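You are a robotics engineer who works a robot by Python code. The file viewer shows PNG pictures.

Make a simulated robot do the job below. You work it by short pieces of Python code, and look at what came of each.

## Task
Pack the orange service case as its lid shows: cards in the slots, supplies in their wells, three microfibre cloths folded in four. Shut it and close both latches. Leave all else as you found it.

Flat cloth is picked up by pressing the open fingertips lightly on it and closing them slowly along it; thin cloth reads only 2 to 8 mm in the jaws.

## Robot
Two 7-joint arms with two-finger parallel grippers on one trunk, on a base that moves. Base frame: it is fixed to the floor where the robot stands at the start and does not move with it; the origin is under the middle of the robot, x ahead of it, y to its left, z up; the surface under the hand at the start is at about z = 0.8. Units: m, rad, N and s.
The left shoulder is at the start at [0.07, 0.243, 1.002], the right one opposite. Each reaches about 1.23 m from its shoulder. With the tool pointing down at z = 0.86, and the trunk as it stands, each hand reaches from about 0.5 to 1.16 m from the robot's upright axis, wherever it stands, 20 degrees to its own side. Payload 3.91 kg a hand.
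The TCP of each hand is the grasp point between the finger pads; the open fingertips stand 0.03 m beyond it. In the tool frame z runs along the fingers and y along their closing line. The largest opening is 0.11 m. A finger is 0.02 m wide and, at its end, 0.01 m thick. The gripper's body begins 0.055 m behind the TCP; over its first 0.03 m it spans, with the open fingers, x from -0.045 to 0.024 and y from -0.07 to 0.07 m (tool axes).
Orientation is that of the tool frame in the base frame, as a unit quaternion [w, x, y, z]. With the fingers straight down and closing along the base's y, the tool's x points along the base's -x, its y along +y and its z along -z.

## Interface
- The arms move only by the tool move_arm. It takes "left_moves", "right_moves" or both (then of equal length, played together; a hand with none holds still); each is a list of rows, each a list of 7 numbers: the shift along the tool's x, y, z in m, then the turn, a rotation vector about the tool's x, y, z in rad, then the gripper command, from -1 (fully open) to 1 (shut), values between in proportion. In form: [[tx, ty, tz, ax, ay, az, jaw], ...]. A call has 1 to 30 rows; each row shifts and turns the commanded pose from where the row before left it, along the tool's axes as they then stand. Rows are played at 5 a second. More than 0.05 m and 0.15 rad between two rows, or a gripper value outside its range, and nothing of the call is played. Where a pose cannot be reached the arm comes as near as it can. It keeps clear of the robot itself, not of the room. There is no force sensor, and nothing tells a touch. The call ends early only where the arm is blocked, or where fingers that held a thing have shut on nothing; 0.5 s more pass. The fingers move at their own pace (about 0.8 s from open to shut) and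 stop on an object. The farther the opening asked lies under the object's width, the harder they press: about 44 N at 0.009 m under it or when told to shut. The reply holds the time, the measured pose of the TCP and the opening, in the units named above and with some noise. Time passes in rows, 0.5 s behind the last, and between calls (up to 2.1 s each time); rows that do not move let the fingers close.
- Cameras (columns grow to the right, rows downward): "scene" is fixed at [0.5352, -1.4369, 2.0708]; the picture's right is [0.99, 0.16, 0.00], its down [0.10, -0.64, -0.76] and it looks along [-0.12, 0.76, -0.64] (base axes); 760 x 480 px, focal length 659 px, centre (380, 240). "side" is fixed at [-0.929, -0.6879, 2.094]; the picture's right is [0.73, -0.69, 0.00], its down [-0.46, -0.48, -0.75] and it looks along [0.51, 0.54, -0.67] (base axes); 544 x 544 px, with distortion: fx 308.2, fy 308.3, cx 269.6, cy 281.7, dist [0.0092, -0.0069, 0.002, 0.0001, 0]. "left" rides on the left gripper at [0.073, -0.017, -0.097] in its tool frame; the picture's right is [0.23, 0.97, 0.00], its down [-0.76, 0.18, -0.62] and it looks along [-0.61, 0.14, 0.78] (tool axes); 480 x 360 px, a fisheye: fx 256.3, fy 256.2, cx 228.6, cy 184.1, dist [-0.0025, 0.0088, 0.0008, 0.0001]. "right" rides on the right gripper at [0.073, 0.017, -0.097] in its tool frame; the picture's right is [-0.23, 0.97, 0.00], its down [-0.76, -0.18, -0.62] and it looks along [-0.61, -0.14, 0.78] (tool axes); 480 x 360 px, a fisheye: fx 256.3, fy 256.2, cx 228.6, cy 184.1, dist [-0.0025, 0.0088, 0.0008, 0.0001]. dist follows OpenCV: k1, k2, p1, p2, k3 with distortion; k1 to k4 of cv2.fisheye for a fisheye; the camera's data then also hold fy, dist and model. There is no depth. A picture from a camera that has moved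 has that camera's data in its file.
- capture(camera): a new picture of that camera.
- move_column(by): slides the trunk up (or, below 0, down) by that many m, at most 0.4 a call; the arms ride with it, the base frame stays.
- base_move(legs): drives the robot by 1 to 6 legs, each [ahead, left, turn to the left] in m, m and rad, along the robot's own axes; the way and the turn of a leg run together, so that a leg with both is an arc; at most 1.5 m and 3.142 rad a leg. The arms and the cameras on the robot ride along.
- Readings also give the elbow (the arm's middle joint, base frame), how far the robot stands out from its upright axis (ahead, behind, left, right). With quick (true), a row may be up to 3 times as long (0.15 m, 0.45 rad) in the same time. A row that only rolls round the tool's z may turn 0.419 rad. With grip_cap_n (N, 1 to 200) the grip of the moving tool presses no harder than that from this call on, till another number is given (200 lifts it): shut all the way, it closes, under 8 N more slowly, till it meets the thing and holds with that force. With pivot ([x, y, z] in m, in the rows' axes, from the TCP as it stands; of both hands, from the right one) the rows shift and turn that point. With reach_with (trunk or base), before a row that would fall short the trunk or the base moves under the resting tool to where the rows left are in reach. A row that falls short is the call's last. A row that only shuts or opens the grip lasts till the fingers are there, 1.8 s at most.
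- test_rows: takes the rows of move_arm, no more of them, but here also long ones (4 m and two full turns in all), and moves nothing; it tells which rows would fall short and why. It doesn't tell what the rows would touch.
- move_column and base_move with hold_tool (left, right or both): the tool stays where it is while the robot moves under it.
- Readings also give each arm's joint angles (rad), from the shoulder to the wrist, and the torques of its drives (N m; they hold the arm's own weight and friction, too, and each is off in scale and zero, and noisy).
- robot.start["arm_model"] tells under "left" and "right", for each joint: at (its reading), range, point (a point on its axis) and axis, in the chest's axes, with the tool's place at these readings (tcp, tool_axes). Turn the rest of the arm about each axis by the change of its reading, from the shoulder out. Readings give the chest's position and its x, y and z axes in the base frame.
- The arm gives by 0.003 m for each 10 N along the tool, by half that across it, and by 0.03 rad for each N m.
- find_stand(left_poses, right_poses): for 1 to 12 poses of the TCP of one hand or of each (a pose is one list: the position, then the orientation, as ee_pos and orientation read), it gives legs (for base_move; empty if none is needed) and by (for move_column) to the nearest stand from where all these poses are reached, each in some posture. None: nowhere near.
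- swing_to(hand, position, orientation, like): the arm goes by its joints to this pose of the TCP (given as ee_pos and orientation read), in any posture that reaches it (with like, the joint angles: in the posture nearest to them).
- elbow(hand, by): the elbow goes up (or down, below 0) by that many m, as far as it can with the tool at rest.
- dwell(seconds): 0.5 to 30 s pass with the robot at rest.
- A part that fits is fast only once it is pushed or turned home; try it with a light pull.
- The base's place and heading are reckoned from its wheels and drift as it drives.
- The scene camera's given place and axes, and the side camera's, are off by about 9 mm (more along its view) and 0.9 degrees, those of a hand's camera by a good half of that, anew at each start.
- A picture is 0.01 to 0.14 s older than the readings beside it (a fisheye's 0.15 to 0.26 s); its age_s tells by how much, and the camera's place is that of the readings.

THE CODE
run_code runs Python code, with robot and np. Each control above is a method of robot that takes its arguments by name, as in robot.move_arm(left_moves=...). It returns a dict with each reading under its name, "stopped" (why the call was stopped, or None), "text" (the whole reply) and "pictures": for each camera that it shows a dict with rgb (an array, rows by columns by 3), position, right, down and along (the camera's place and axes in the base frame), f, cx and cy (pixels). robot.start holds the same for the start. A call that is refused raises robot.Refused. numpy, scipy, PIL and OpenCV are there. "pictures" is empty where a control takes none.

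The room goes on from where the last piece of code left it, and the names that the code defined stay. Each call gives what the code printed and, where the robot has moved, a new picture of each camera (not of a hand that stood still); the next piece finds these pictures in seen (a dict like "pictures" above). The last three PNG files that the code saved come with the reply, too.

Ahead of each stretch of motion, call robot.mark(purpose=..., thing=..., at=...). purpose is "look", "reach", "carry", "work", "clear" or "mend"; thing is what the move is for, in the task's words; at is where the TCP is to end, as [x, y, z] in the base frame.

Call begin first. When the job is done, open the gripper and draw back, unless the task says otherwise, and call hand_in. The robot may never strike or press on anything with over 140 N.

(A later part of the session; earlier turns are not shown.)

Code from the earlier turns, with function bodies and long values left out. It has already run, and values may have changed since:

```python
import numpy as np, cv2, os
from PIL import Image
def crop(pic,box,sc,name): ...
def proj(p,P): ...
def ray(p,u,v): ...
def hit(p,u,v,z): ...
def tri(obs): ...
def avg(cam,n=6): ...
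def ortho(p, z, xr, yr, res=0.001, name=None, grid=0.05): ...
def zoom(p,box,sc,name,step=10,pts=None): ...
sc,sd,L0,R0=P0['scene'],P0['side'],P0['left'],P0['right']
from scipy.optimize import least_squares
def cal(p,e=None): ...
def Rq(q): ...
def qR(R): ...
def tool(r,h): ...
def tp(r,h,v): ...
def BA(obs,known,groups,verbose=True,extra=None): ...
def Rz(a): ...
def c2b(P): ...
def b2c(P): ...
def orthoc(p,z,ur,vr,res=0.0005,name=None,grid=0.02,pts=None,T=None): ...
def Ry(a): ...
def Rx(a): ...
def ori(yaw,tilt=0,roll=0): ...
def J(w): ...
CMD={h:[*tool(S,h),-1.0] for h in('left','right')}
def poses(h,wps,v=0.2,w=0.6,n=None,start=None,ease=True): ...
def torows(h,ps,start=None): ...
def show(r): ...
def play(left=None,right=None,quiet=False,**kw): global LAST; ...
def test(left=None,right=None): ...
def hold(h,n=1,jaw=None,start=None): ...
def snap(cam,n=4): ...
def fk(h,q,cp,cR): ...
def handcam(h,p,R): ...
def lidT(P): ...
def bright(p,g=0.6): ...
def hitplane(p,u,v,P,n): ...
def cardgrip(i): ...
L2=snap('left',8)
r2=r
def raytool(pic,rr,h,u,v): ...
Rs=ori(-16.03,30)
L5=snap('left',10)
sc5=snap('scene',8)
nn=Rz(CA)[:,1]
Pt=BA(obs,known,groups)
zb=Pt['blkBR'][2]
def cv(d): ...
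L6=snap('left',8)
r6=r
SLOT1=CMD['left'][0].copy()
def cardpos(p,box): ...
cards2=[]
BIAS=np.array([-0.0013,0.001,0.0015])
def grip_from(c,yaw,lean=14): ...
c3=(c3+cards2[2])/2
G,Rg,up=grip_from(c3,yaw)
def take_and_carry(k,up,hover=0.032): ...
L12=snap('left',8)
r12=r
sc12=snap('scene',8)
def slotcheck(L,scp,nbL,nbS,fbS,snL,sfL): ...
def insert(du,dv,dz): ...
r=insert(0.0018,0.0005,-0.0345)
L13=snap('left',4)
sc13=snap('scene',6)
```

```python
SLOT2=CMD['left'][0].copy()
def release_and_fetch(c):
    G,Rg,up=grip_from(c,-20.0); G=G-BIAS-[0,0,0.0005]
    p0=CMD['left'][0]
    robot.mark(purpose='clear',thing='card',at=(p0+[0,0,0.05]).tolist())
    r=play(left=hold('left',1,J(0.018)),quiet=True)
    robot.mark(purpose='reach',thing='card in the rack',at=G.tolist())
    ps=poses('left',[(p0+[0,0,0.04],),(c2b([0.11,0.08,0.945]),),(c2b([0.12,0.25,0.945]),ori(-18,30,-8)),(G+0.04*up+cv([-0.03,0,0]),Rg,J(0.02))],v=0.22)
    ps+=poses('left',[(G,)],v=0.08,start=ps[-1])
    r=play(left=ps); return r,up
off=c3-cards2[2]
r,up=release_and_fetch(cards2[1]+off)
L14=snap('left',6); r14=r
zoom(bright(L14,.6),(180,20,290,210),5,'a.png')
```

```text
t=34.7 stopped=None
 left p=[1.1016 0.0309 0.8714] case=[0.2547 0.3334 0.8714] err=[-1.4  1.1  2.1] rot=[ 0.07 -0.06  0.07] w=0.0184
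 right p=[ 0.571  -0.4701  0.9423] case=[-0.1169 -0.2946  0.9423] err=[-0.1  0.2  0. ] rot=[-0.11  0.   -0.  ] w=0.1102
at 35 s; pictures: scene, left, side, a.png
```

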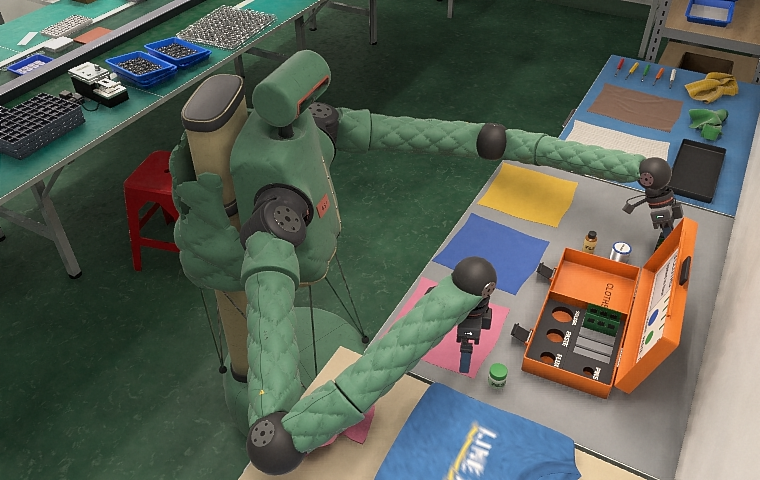

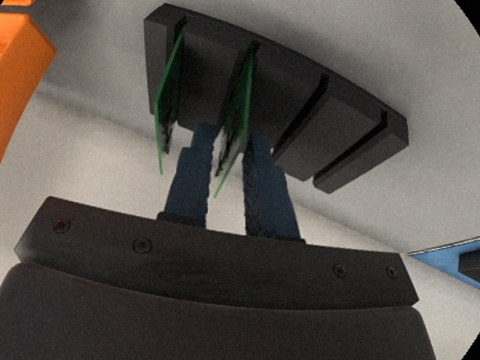

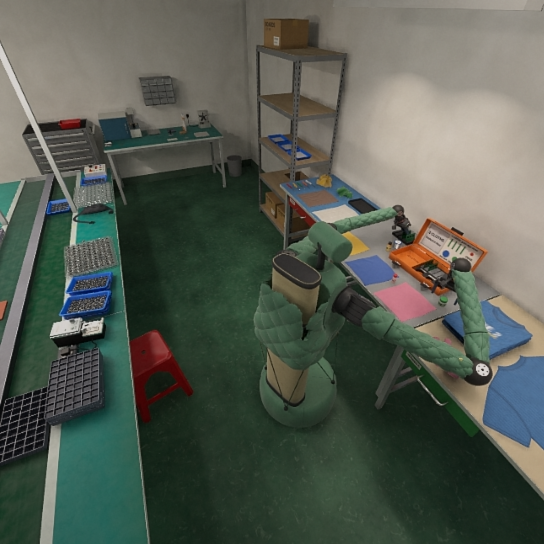

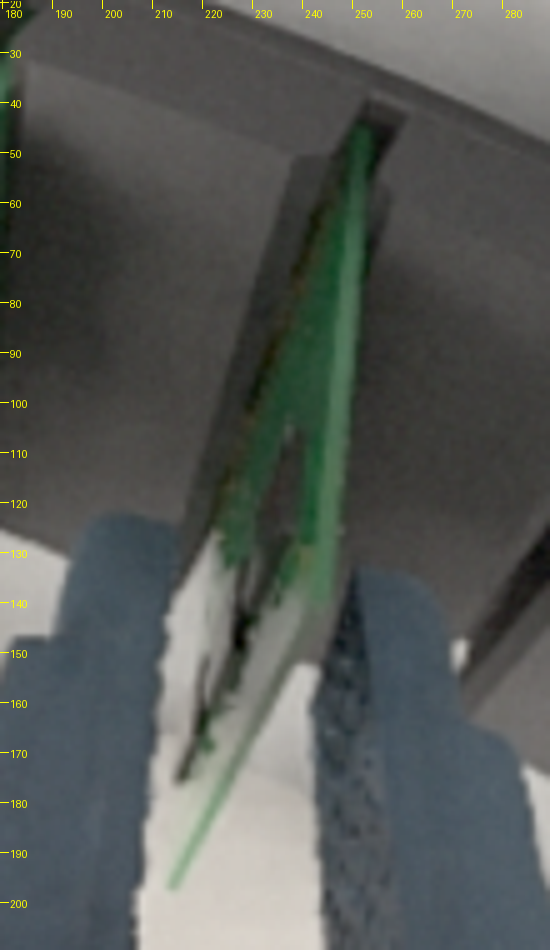

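```python
SLOT1=SLOT2+cv([-0.0007,0.0333,0])
r=take_and_carry(2,up,hover=0.030)
L15=snap('left',8); r15=r; sc15=snap('scene',8)
zoom(bright(L15,.7),(200,0,310,150),7,'a.png')
zoom(sc15,(570,300,635,365),14,'b.png')
```

```text
t=36.0 stopped=None
 left p=[1.1023 0.0307 0.8711] case=[0.2555 0.3334 0.8711] err=[-0.7  0.9  1.8] rot=[-0.13  0.21  0.07] w=0.0050
 right p=[ 0.5711 -0.4702  0.942 ] case=[-0.1168 -0.2947  0.942 ] err=[ 0.   0.1 -0.3] rot=[-0.11  0.   -0.  ] w=0.1102
t=40.5 stopped=None
 left p=[ 0.8691 -0.3154  0.9006] case=[ 0.1269 -0.0636  0.9006] err=[-0.9  0.3  2.1] rot=[ 0.18 -0.12 -0.12] w=0.0043
 right p=[ 0.5709 -0.4706  0.9419] case=[-0.1168 -0.2951  0.9419] err=[-0.2 -0.3 -0.4] rot=[-0.11  0.   -0.  ] w=0.1102
at 40 s; pictures: scene, left, side, a.png, b.png
```

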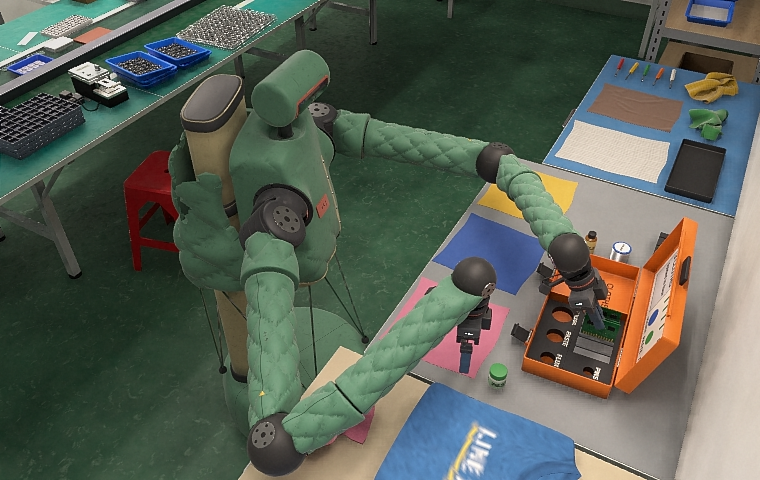

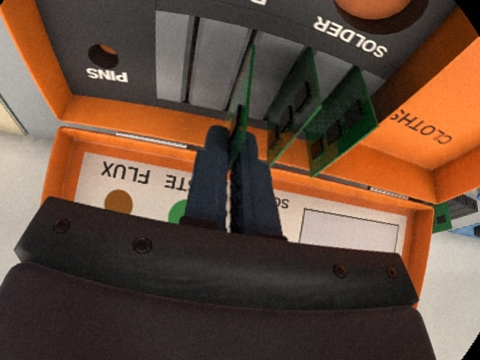

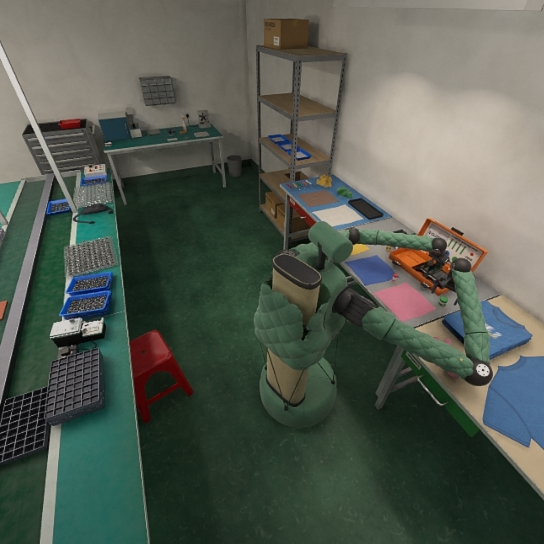

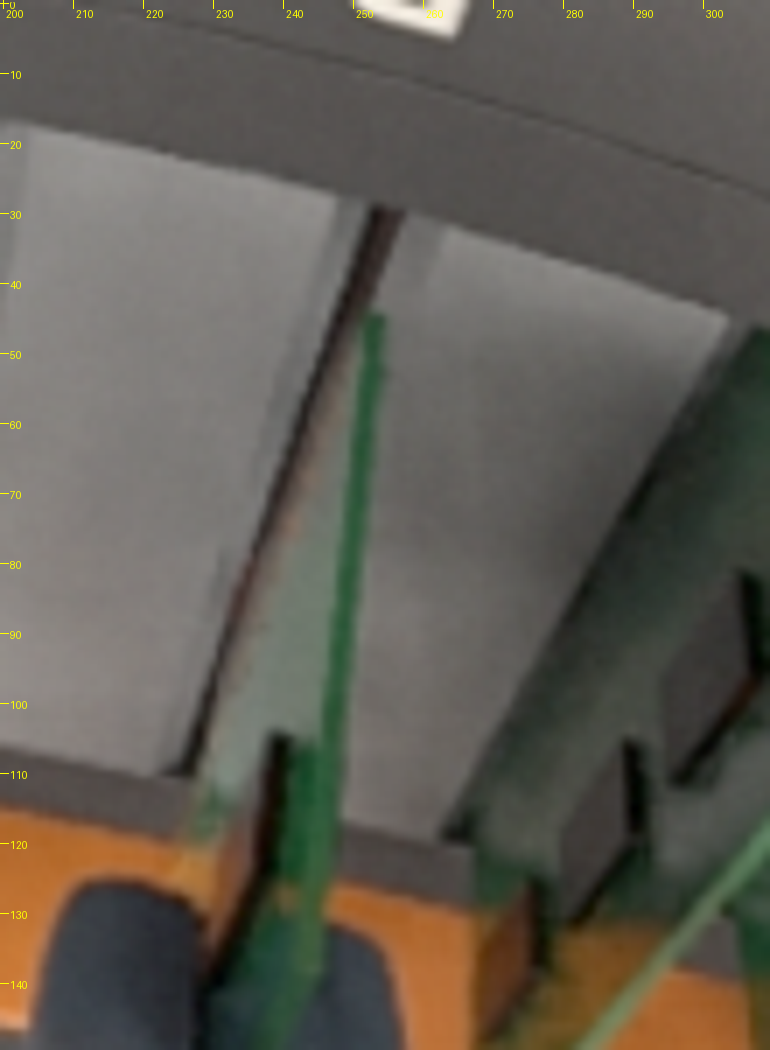

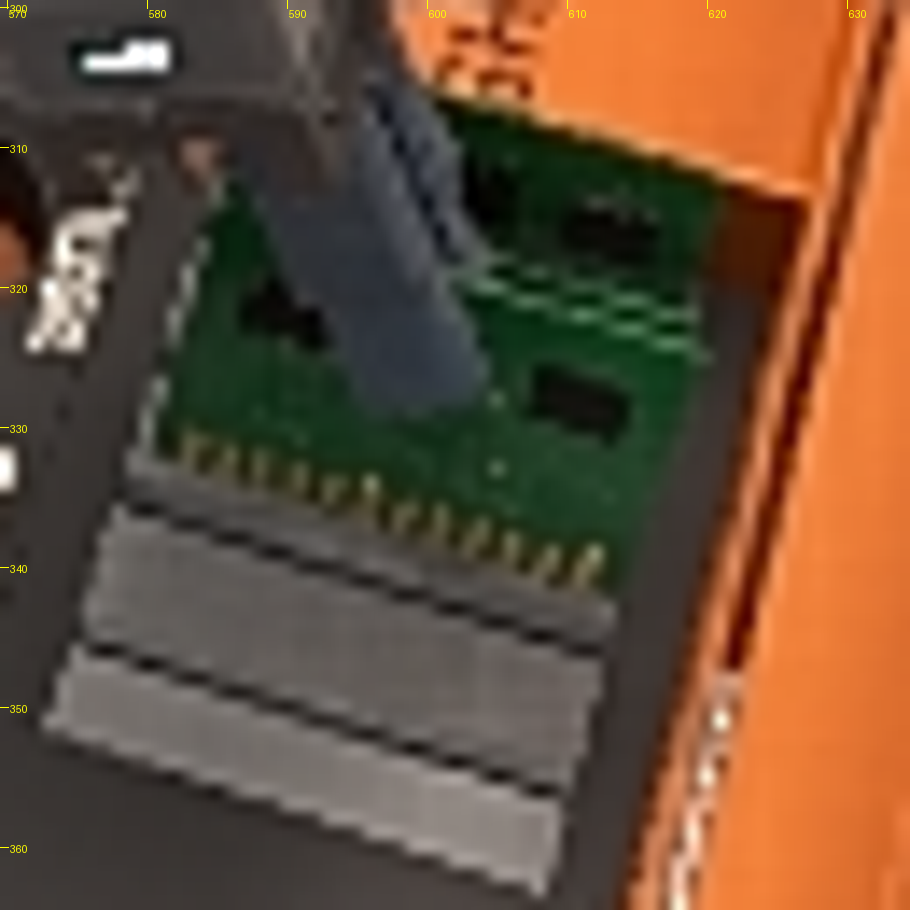

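```python
def slotcheck(L,scp,nbL,nbS,fbS,snL,sfL):
    NB,e=tri([(cal(L),*nbL),(cal(scp),*nbS)]); FB=hitplane(scp,*fbS,NB,nn)
    sn=b2c(hit(cal(L),*snL,zb)); sf=b2c(hit(cal(L),*sfL,zb))
    print('card near',b2c(NB),e,'far',b2c(FB),'\nslot near',sn,'far',sf)
    d=(sn+sf)/2-(b2c(NB)+b2c(FB))/2; print(d); return d
d=slotcheck(L15,sc15,(253,44),(580.2,331.8),(613.7,342.3),(255.3,29.5),(225.3,110.7))
if abs(d[0])<0.003 and abs(d[1])<0.002:
    r=insert(d[0]-0.0006,d[1],d[2]-0.0178)
    L16=snap('left',4); sc16=snap('scene',6)
    zoom(bright(L16,.7),(200,0,310,150),7,'a.png')
    zoom(sc16,(570,300,635,365),14,'b.png')
```

```text
card near [ 0.1014 -0.0643  0.8329] [array([0., 0.]), array([-0.,  0.])] far [ 0.1809 -0.0643  0.8329] 
slot near [ 0.0996 -0.0642  0.8203] far [ 0.1826 -0.0656  0.8203]
[-0.     -0.0006 -0.0126]
t=42.0 stopped=None
 left p=[ 0.8682 -0.3153  0.871 ] case=[ 0.126  -0.0638  0.871 ] err=[-1.1  0.8  2.9] rot=[ 0.18 -0.12 -0.12] w=0.0043
 right p=[ 0.571  -0.4704  0.942 ] case=[-0.1168 -0.2949  0.942 ] err=[-0.1 -0.1 -0.3] rot=[-0.11  0.   -0.  ] w=0.1102
[52.6, -3.48, 21.09, 3.75, -0.13, -0.11, -0.05]
at 42 s; pictures: scene, left, side, a.png, b.png
```

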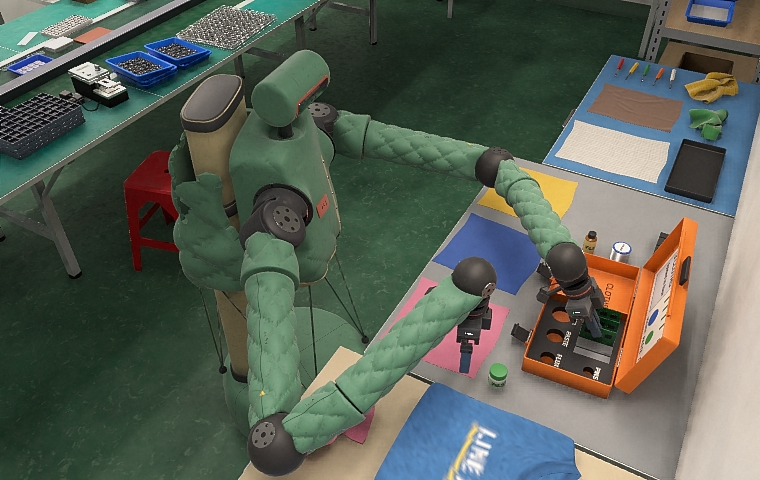

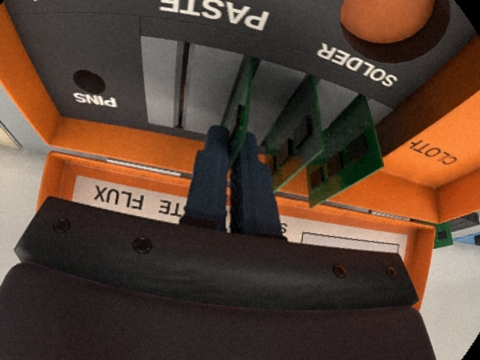

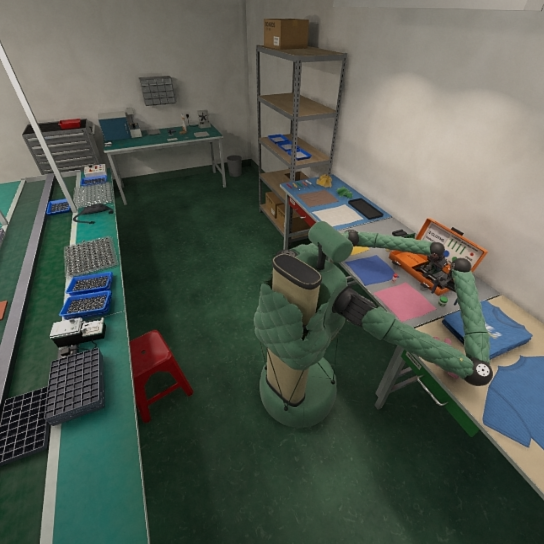

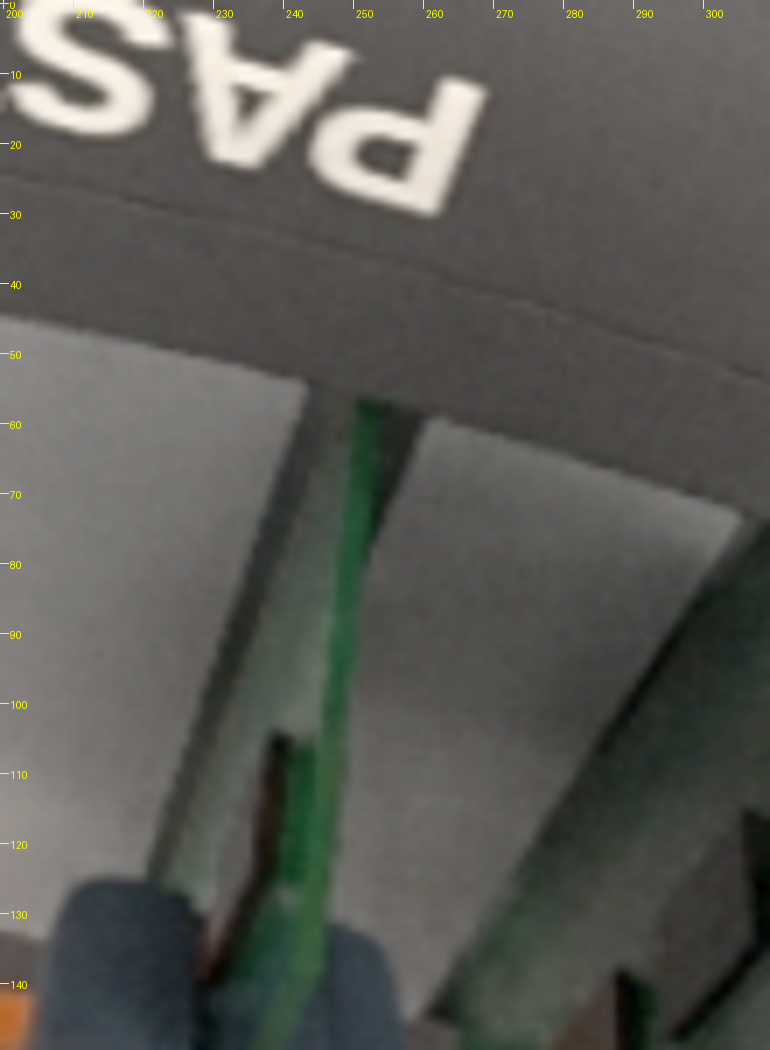

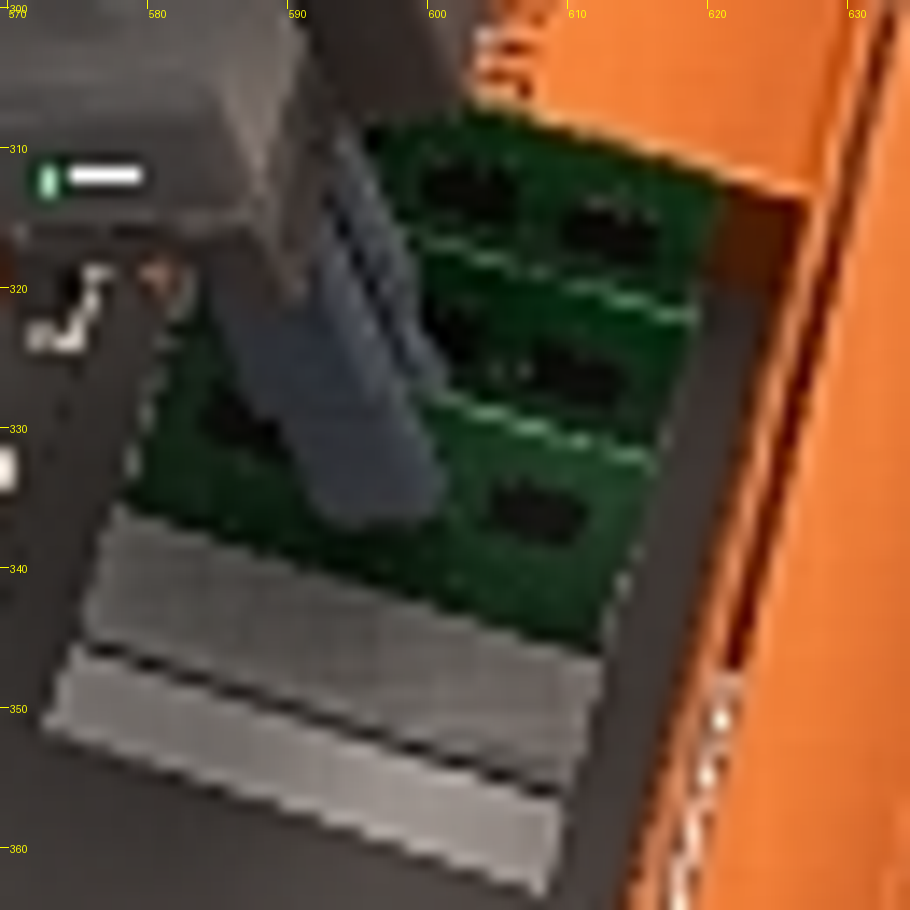

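```python
SLOT3=CMD['left'][0].copy()
r,up=release_and_fetch(cards2[0]+off)
L17=snap('left',6); r17=r
zoom(bright(L17,.6),(180,20,290,210),5,'a.png')
```

```text
t=46.6 stopped=None
 left p=[ 1.088  -0.0065  0.871 ] case=[0.252  0.2937 0.871 ] err=[-0.9  0.8  1.7] rot=[-0.27  0.21 -0.01] w=0.0184
 right p=[ 0.5712 -0.4702  0.942 ] case=[-0.1167 -0.2947  0.942 ] err=[ 0.1  0.1 -0.3] rot=[-0.11  0.   -0.  ] w=0.1102
at 47 s; pictures: scene, left, side, a.png
```

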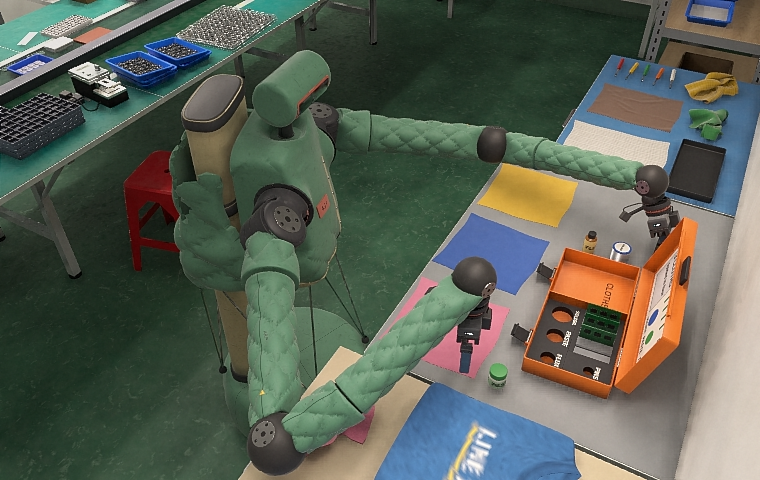

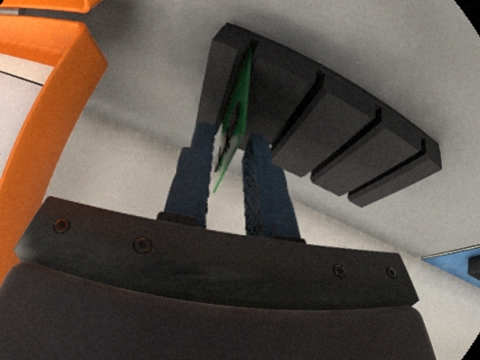

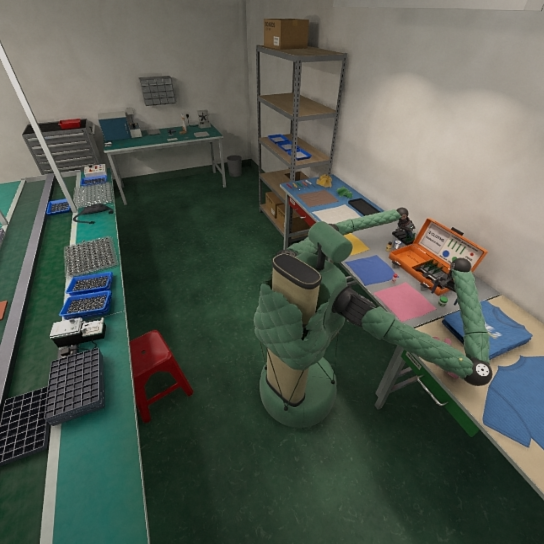

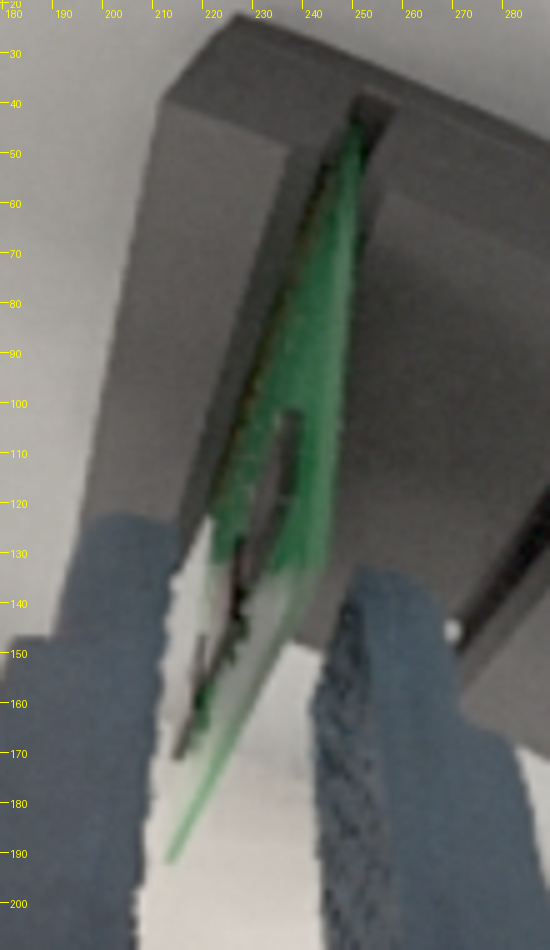

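```python
SLOT1=SLOT3+cv([0.001,0.0666,0])
r=take_and_carry(3,up,hover=0.030)
L18=snap('left',8); r18=r; sc18=snap('scene',8)
zoom(bright(L18,.7),(200,0,310,150),7,'a.png')
zoom(sc18,(565,310,630,375),14,'b.png')
```

```text
t=47.9 stopped=None
 left p=[ 1.0884 -0.0069  0.8712] case=[0.2525 0.2934 0.8712] err=[-0.5  0.4  1.9] rot=[-0.07  0.07 -0.05] w=0.0050
 right p=[ 0.5711 -0.4703  0.9419] case=[-0.1167 -0.2948  0.9419] err=[ 0.   0.  -0.4] rot=[-0.11  0.   -0.  ] w=0.1102
t=52.4 stopped=None
 left p=[ 0.8605 -0.3478  0.9003] case=[ 0.1276 -0.0971  0.9003] err=[-0.5  0.6  2.2] rot=[ 0.13  0.14 -0.01] w=0.0047
 right p=[ 0.5708 -0.4705  0.942 ] case=[-0.117  -0.2951  0.942 ] err=[-0.3 -0.2 -0.3] rot=[-0.11  0.   -0.  ] w=0.1102
at 52 s; pictures: scene, left, side, a.png, b.png
```

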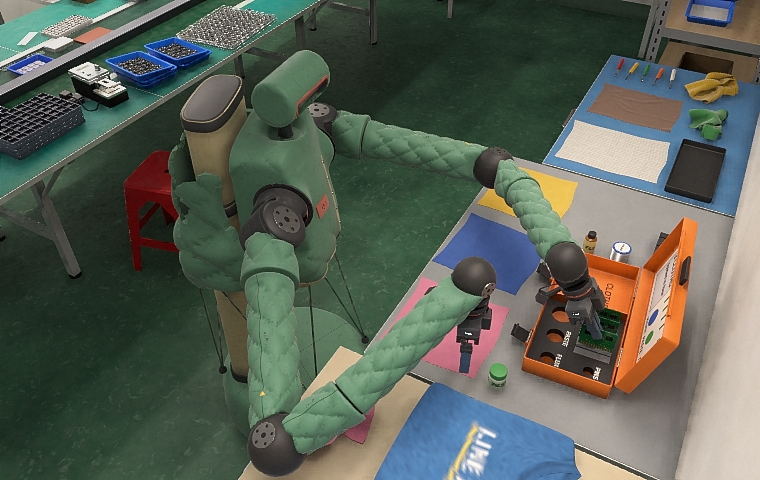

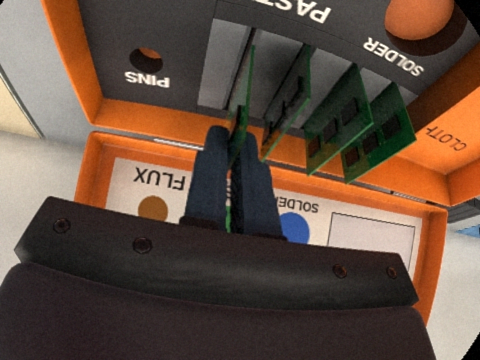

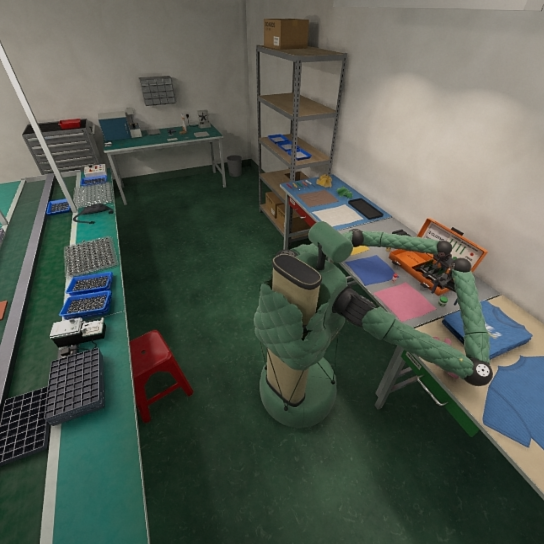

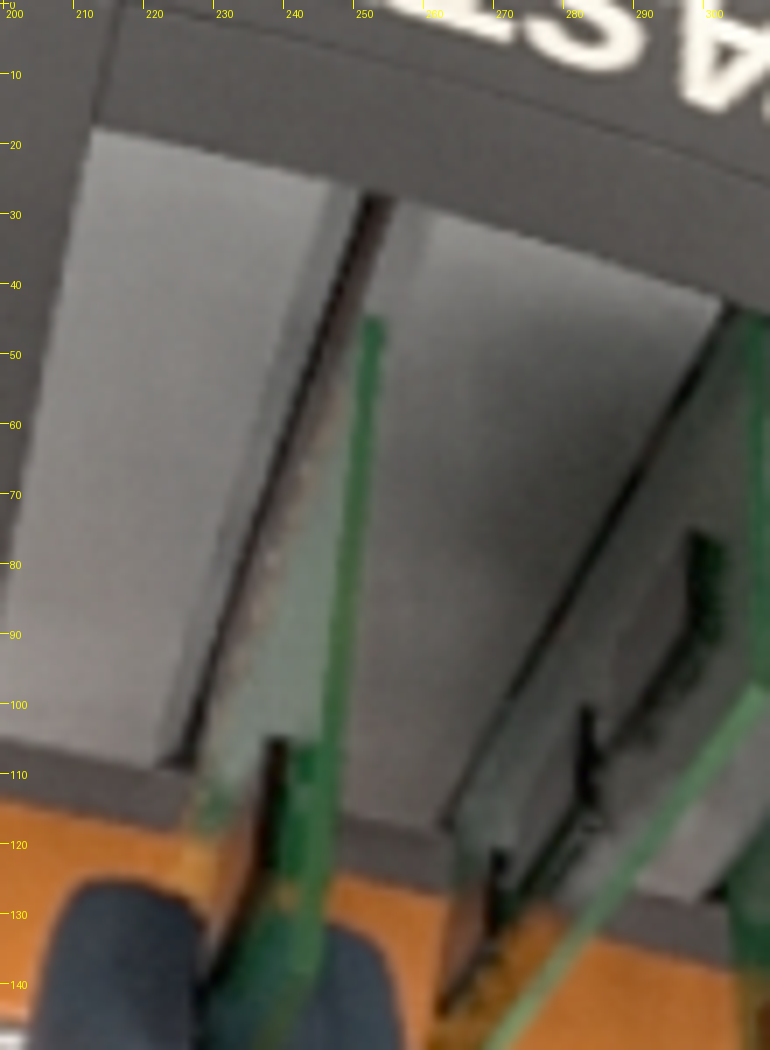

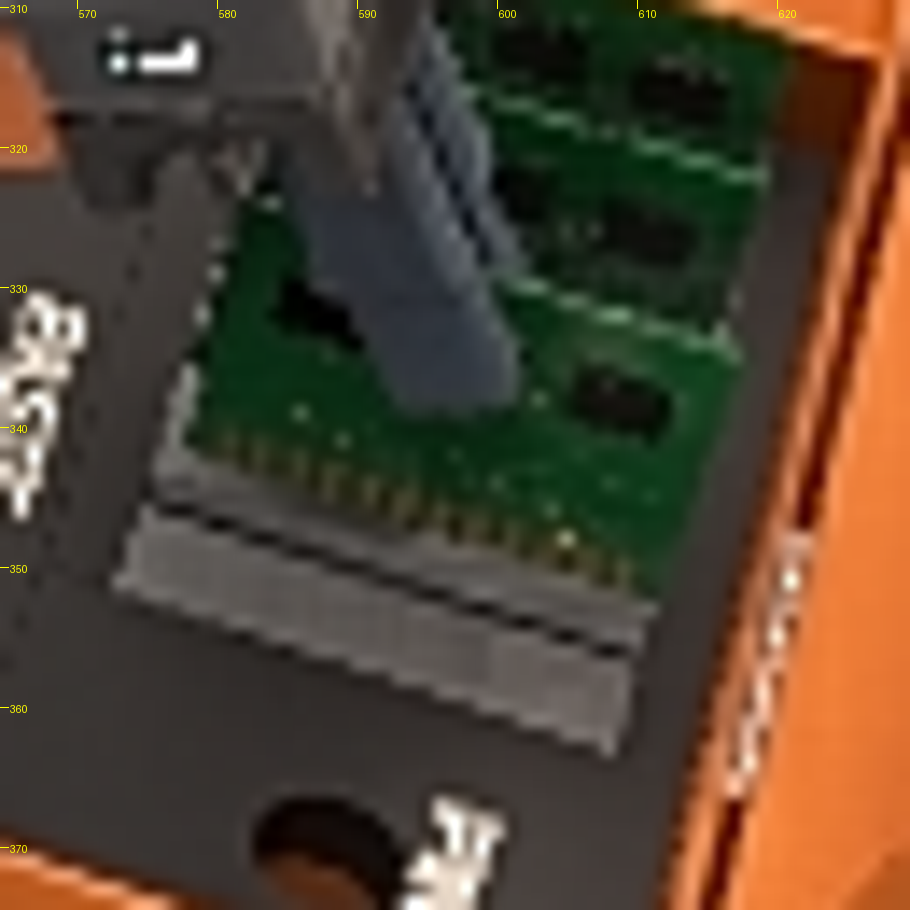

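```python
d=slotcheck(L18,sc18,(252.8,44.5),(577.6,341.6),(611.3,352.2),(253.7,27.3),(224.7,109.6))
if abs(d[0])<0.003 and abs(d[1])<0.002:
    r=insert(d[0]-0.0006,d[1],d[2]-0.0178)
    L19=snap('left',4); sc19=snap('scene',6)
    zoom(sc19,(565,310,630,375),10,'a.png')
orthoc(sc,zb,(-0.01,0.2),(-0.21,0.04),0.00025,'b.png',grid=0.01)
orthoc(L18,zb,(-0.01,0.2),(-0.21,0.04),0.00025,'c.png',grid=0.01)
```

```text
card near [ 0.1022 -0.0976  0.8328] [array([0. , 0.1]), array([-0.,  0.])] far [ 0.181  -0.0976  0.8333] 
slot near [ 0.0987 -0.0988  0.8203] far [ 0.1812 -0.0999  0.8203]
[-0.0017 -0.0017 -0.0128]
t=53.8 stopped=None
 left p=[ 0.858  -0.3488  0.8711] case=[ 0.1255 -0.0988  0.8711] err=[-0.4  0.6  3.5] rot=[ 0.13  0.14 -0.01] w=0.0047
 right p=[ 0.5709 -0.4704  0.9422] case=[-0.1169 -0.2949  0.9422] err=[-0.2 -0.1 -0.1] rot=[-0.11  0.   -0.  ] w=0.1102
[50.81, -3.24, 19.19, 3.72, 0.12, 0.08, -0.14]
at 54 s; pictures: scene, left, side, a.png, b.png, c.png
```

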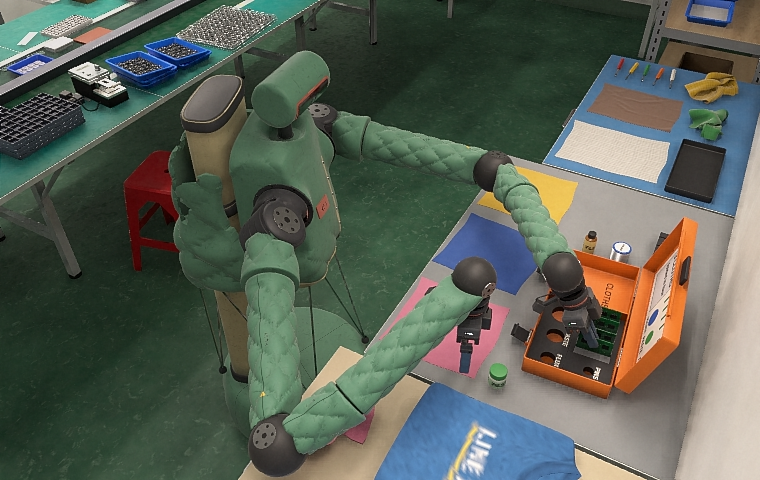

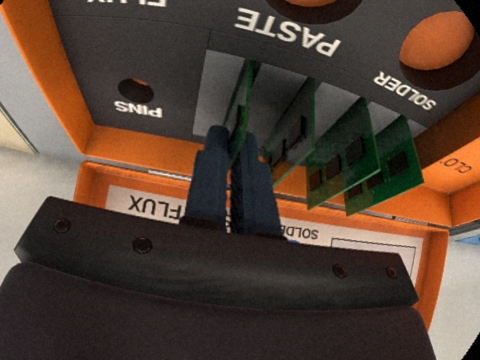

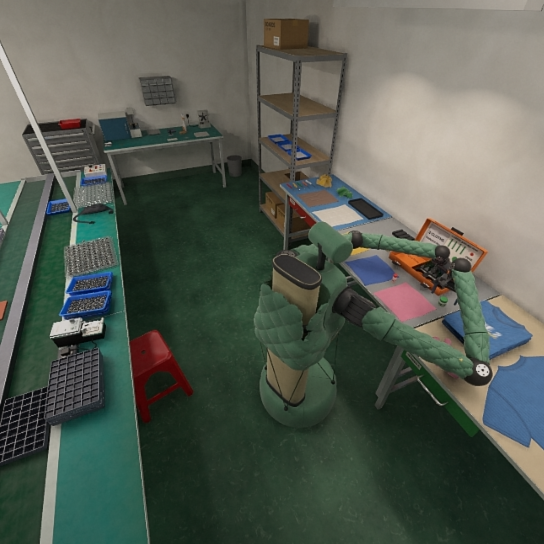

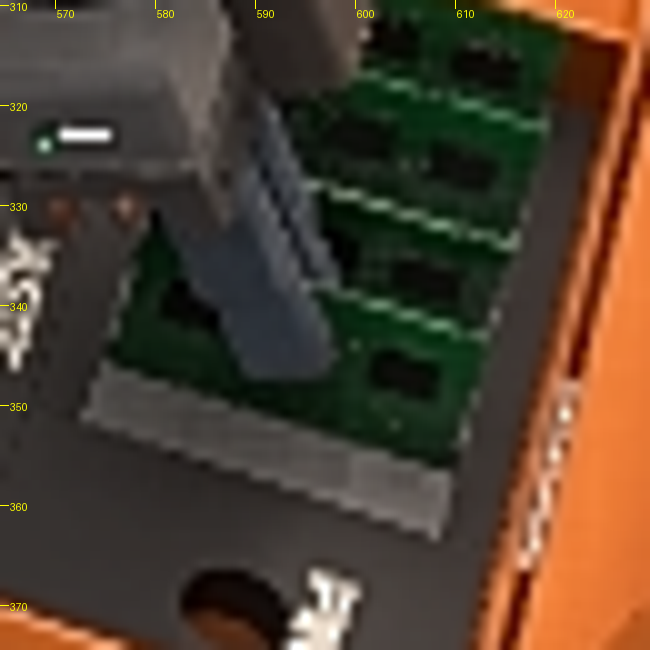

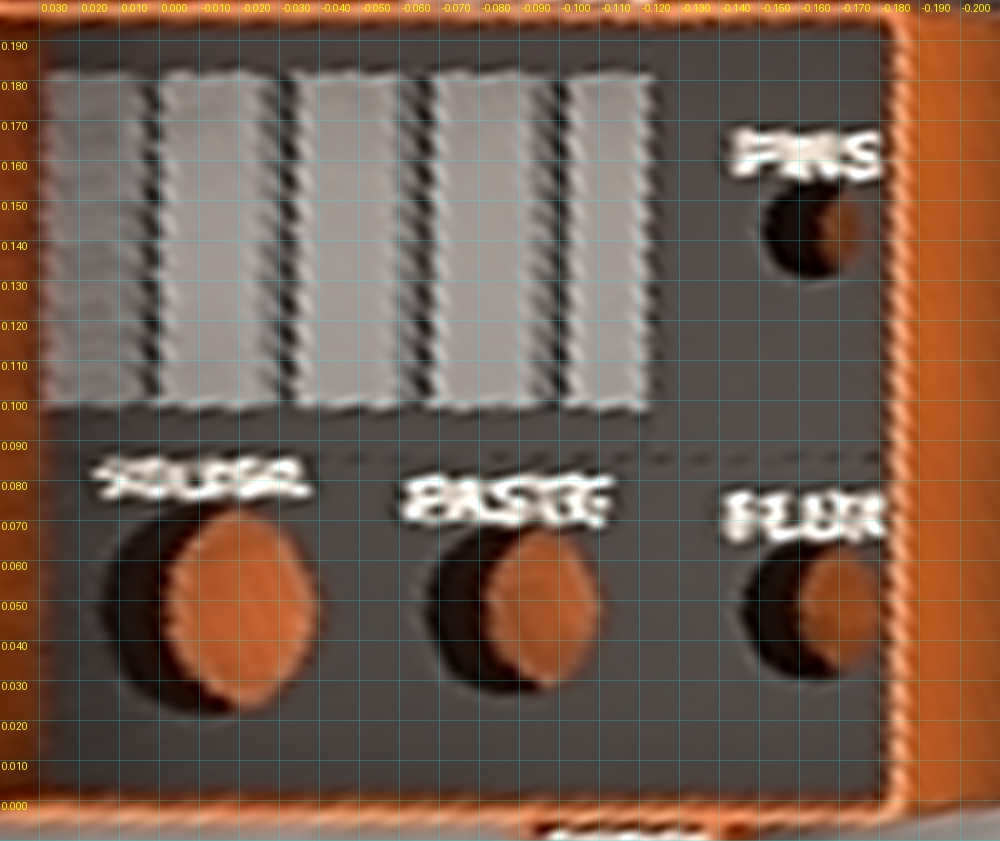

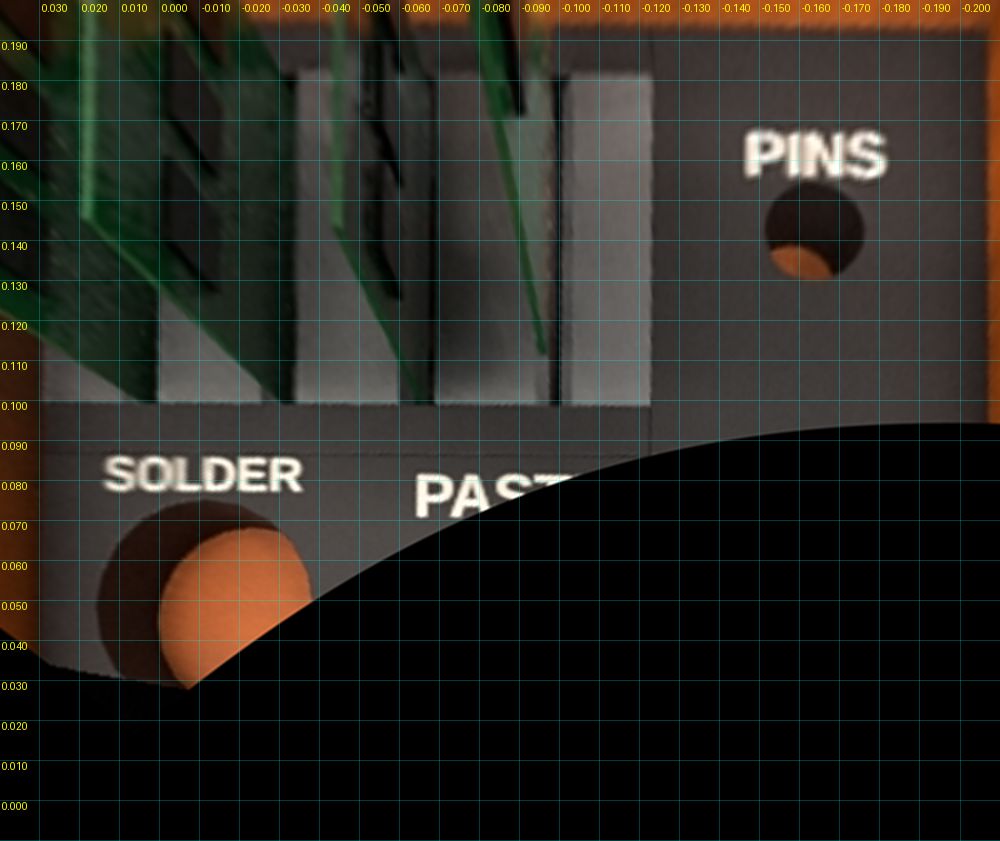

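```python
for uv in [(253.8,133.5),(269,139),(275,164),(286,169),(299,220)]:
    o,d=raytool(L2,r2,'left',*uv); print(uv,(o+d*(0.01-o[0])/d[0]).round(4))
print(b2c(Pt['solder_top']),b2c(Pt['flux_top']),b2c(Pt['paste_top']))
a=orthoc(L0,Pt['solder_top'][2],(0.10,0.18),(0.24,0.32),0.0002,'a.png',grid=0.01)
b=orthoc(R0,Pt['paste_top'][2],(-0.085,-0.005),(-0.305,-0.225),0.0002,'b.png',grid=0.01)
c=orthoc(L0,0.85,(0.02,0.10),(0.235,0.315),0.0002,'c.png',grid=0.01)
d=orthoc(R0,0.80,(-0.18,-0.10),(-0.03,0.05),0.0002,'d.png',grid=0.01)
I=Image.new('RGB',(1600,400))
for i,n in enumerate('abcd'): I.paste(Image.open(n+'.png'),(400*i,0))
I.save('e.png'); [os.remove(n+'.png') for n in 'abcd']
print(b2c(hit(cal(sd),393.2,280.5,0.80)),[b2c(hit(cal(sd),395,274.4,z)) for z in(0.85,0.86,0.87)])
```

```text
(253.8, 133.5) [0.01   0.0114 0.0285]
(269, 139) [0.01  0.02  0.026]
(275, 164) [0.01   0.0197 0.0011]
(286, 169) [ 0.01    0.0249 -0.0012]
(299, 220) [ 0.01    0.0242 -0.0344]
[0.1397 0.2769 0.8427] [0.0559 0.2729 0.8682] [-0.0443 -0.2668  0.8458]
[-0.1401  0.0117  0.8   ] [array([-0.1417,  0.0134,  0.85  ]), array([-0.1526,  0.0059,  0.86  ]), array([-0.1635, -0.0016,  0.87  ])]
at 54 s; pictures: e.png
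```

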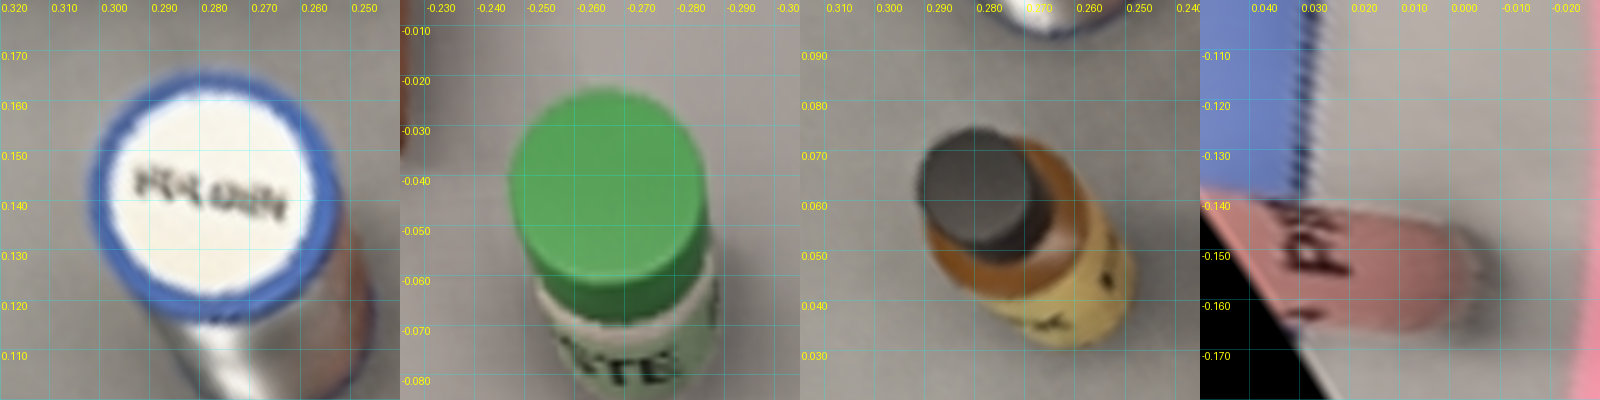

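```python
Rt=ori(-16.03,15)
def gcyl(u,v,zc,R=Rt): return c2b([u,v,zc])-0.02*R[:,2]
GS=gcyl(0.140,0.277,0.834)-BIAS; GP=gcyl(-0.0435,-0.266,0.838)
p0=CMD['left'][0]
lp=poses('left',[(p0+[0,0,0.045],),(c2b([0.11,0.0,0.95]),),(c2b([0.12,0.20,0.945]),Rt,J(0.07)),(GS+[0,0,0.05],)],v=0.22,start=[p0,CMD['left'][1],J(0.016)])
lp+=poses('left',[(GS,)],v=0.09,start=lp[-1])
rp=poses('right',[(GP+cv([-0.005,0,0.05]),Rt,J(0.06)),(GP,)],v=0.07,w=0.3)
test(left=lp,right=rp); print(len(lp),len(rp))
robot.mark(purpose='clear',thing='card',at=(p0+[0,0,0.045]).tolist())
r=play(left=hold('left',1,J(0.016)),quiet=True)
robot.mark(purpose='reach',thing='solder',at=GS.tolist())
rp=hold('right',len(lp)-len(rp))+rp
r=play(left=lp+[lp[-1]],right=rp)
L20=snap('left',6); R20=snap('right',6); r20=r; sc20=snap('scene',6)
zoom(bright(L20,.8),(140,40,340,220),4,'a.png'); zoom(bright(R20,.8),(140,40,340,220),4,'b.png')
```

```text
every row is in reach
17 12
t=59.2 stopped=None
 left p=[0.9718 0.0101 0.8539] case=[0.1357 0.2776 0.8539] err=[-0.3  1.3  2.1] rot=[-0.02  0.03 -0.03] w=0.0695
 right p=[ 0.6441 -0.4602  0.8586] case=[-0.0494 -0.2649  0.8586] err=[-0.4  1.2  1.3] rot=[-0.16  0.05 -0.24] w=0.0601
at 59 s; pictures: scene, right, left, side, a.png, b.png
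```

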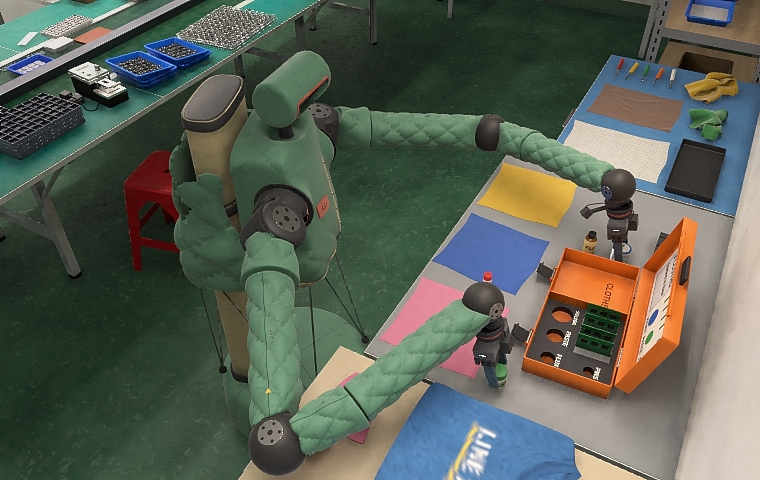

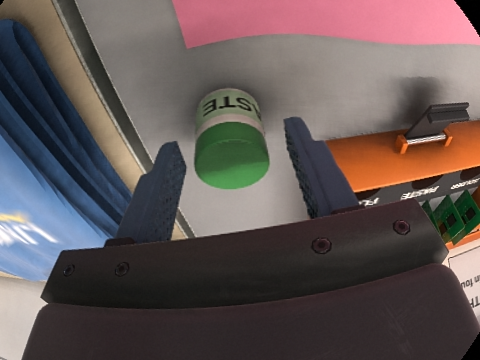

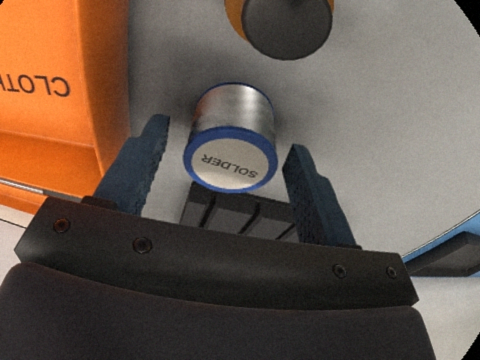

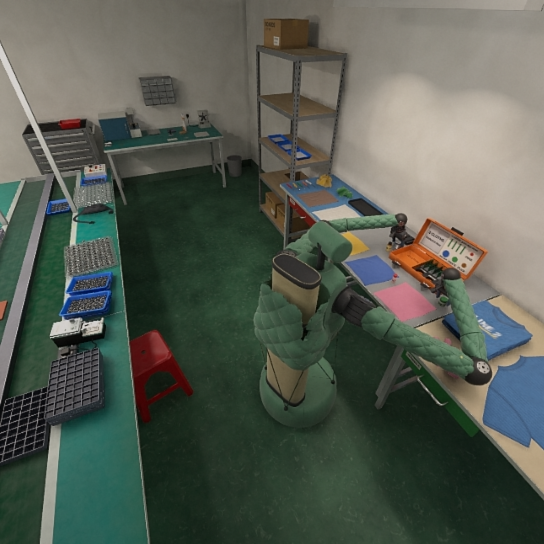

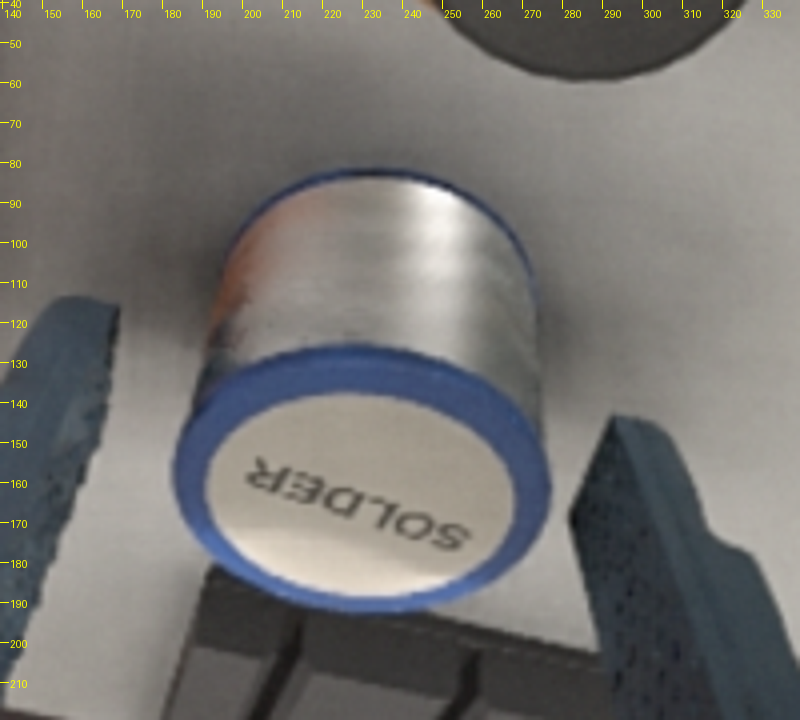

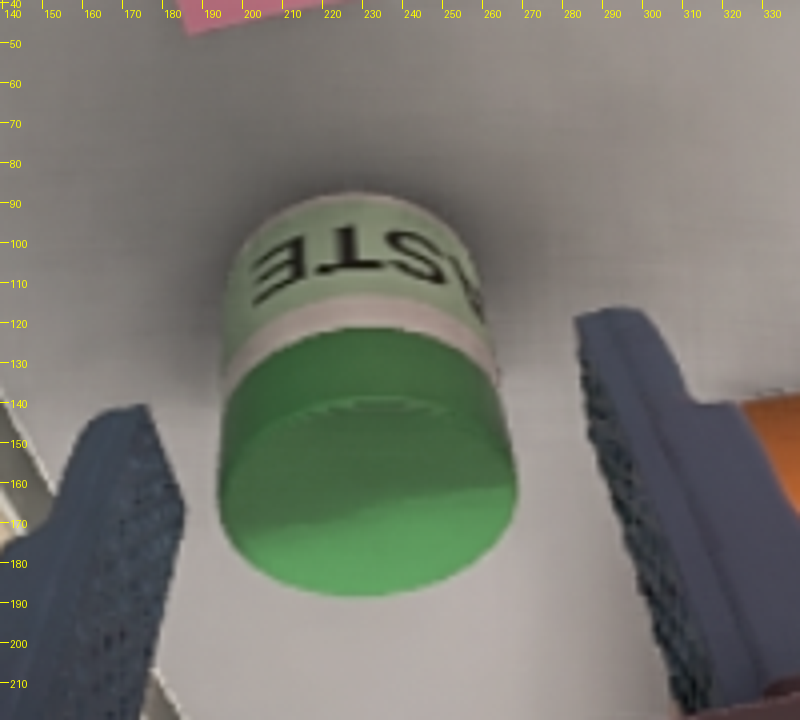

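```python
def circ(pic,uvs,z,rad=None):
    Q=np.array([b2c(hit(cal(pic),u,v,z))[:2] for u,v in uvs])
    f=(lambda x:np.linalg.norm(Q-x[:2],axis=1)-x[2]) if rad is None else (lambda x:np.r_[np.linalg.norm(Q-x[:2],axis=1)-rad,x[2]-rad])
    s=least_squares(f,np.r_[Q.mean(0)+[0.005,0],rad or 0.02]); return s.x.round(4),np.abs(s.fun).max().round(4)
ZT=0.7995
print('solder top',circ(L20,[(182.4,157),(277.3,163),(230,192.5),(227,127.5),(197,182),(263,184.5),(195,136.5),(265,140)],0.8427))
print('solder label',circ(L20,[(190.5,160),(268,165),(230,188.5),(227,137.3)],0.8427))
print('solder bot',circ(L20,[(232,81.2),(210,87.5),(255,87),(268,99),(198,98.5)],ZT,0.025))
print('paste top',circ(R20,[(194.2,165),(268.8,162),(230,188.4),(234,138.5),(205,181),(255,181.5)],0.8458))
print('paste bot',circ(R20,[(229,87),(210,92),(248,93),(200,102),(256,103)],ZT,0.02),circ(R20,[(229,87),(210,92),(248,93),(200,102),(256,103)],ZT,0.019))
for h in('left','right'):
    p,R=tool(r20,h); print(b2c(p+0.02*R[:,2]))
zoom(sc20,(470,262,505,297),20,'a.png')
```

```text
solder top (array([0.1416, 0.2779, 0.0253]), np.float64(0.0004))
solder label (array([0.1427, 0.2779, 0.0205]), np.float64(0.0))
solder bot (array([0.1421, 0.278 , 0.025 ]), np.float64(0.0002))
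paste top (array([-0.0409, -0.2659,  0.0196]), np.float64(0.0005))
paste bot (array([-0.0405, -0.2659,  0.02  ]), np.float64(0.0002)) (array([-0.0417, -0.2655,  0.019 ]), np.float64(0.0003))
[0.1409 0.2776 0.8346]
[-0.0442 -0.2649  0.8393]
at 59 s; pictures: a.png
```

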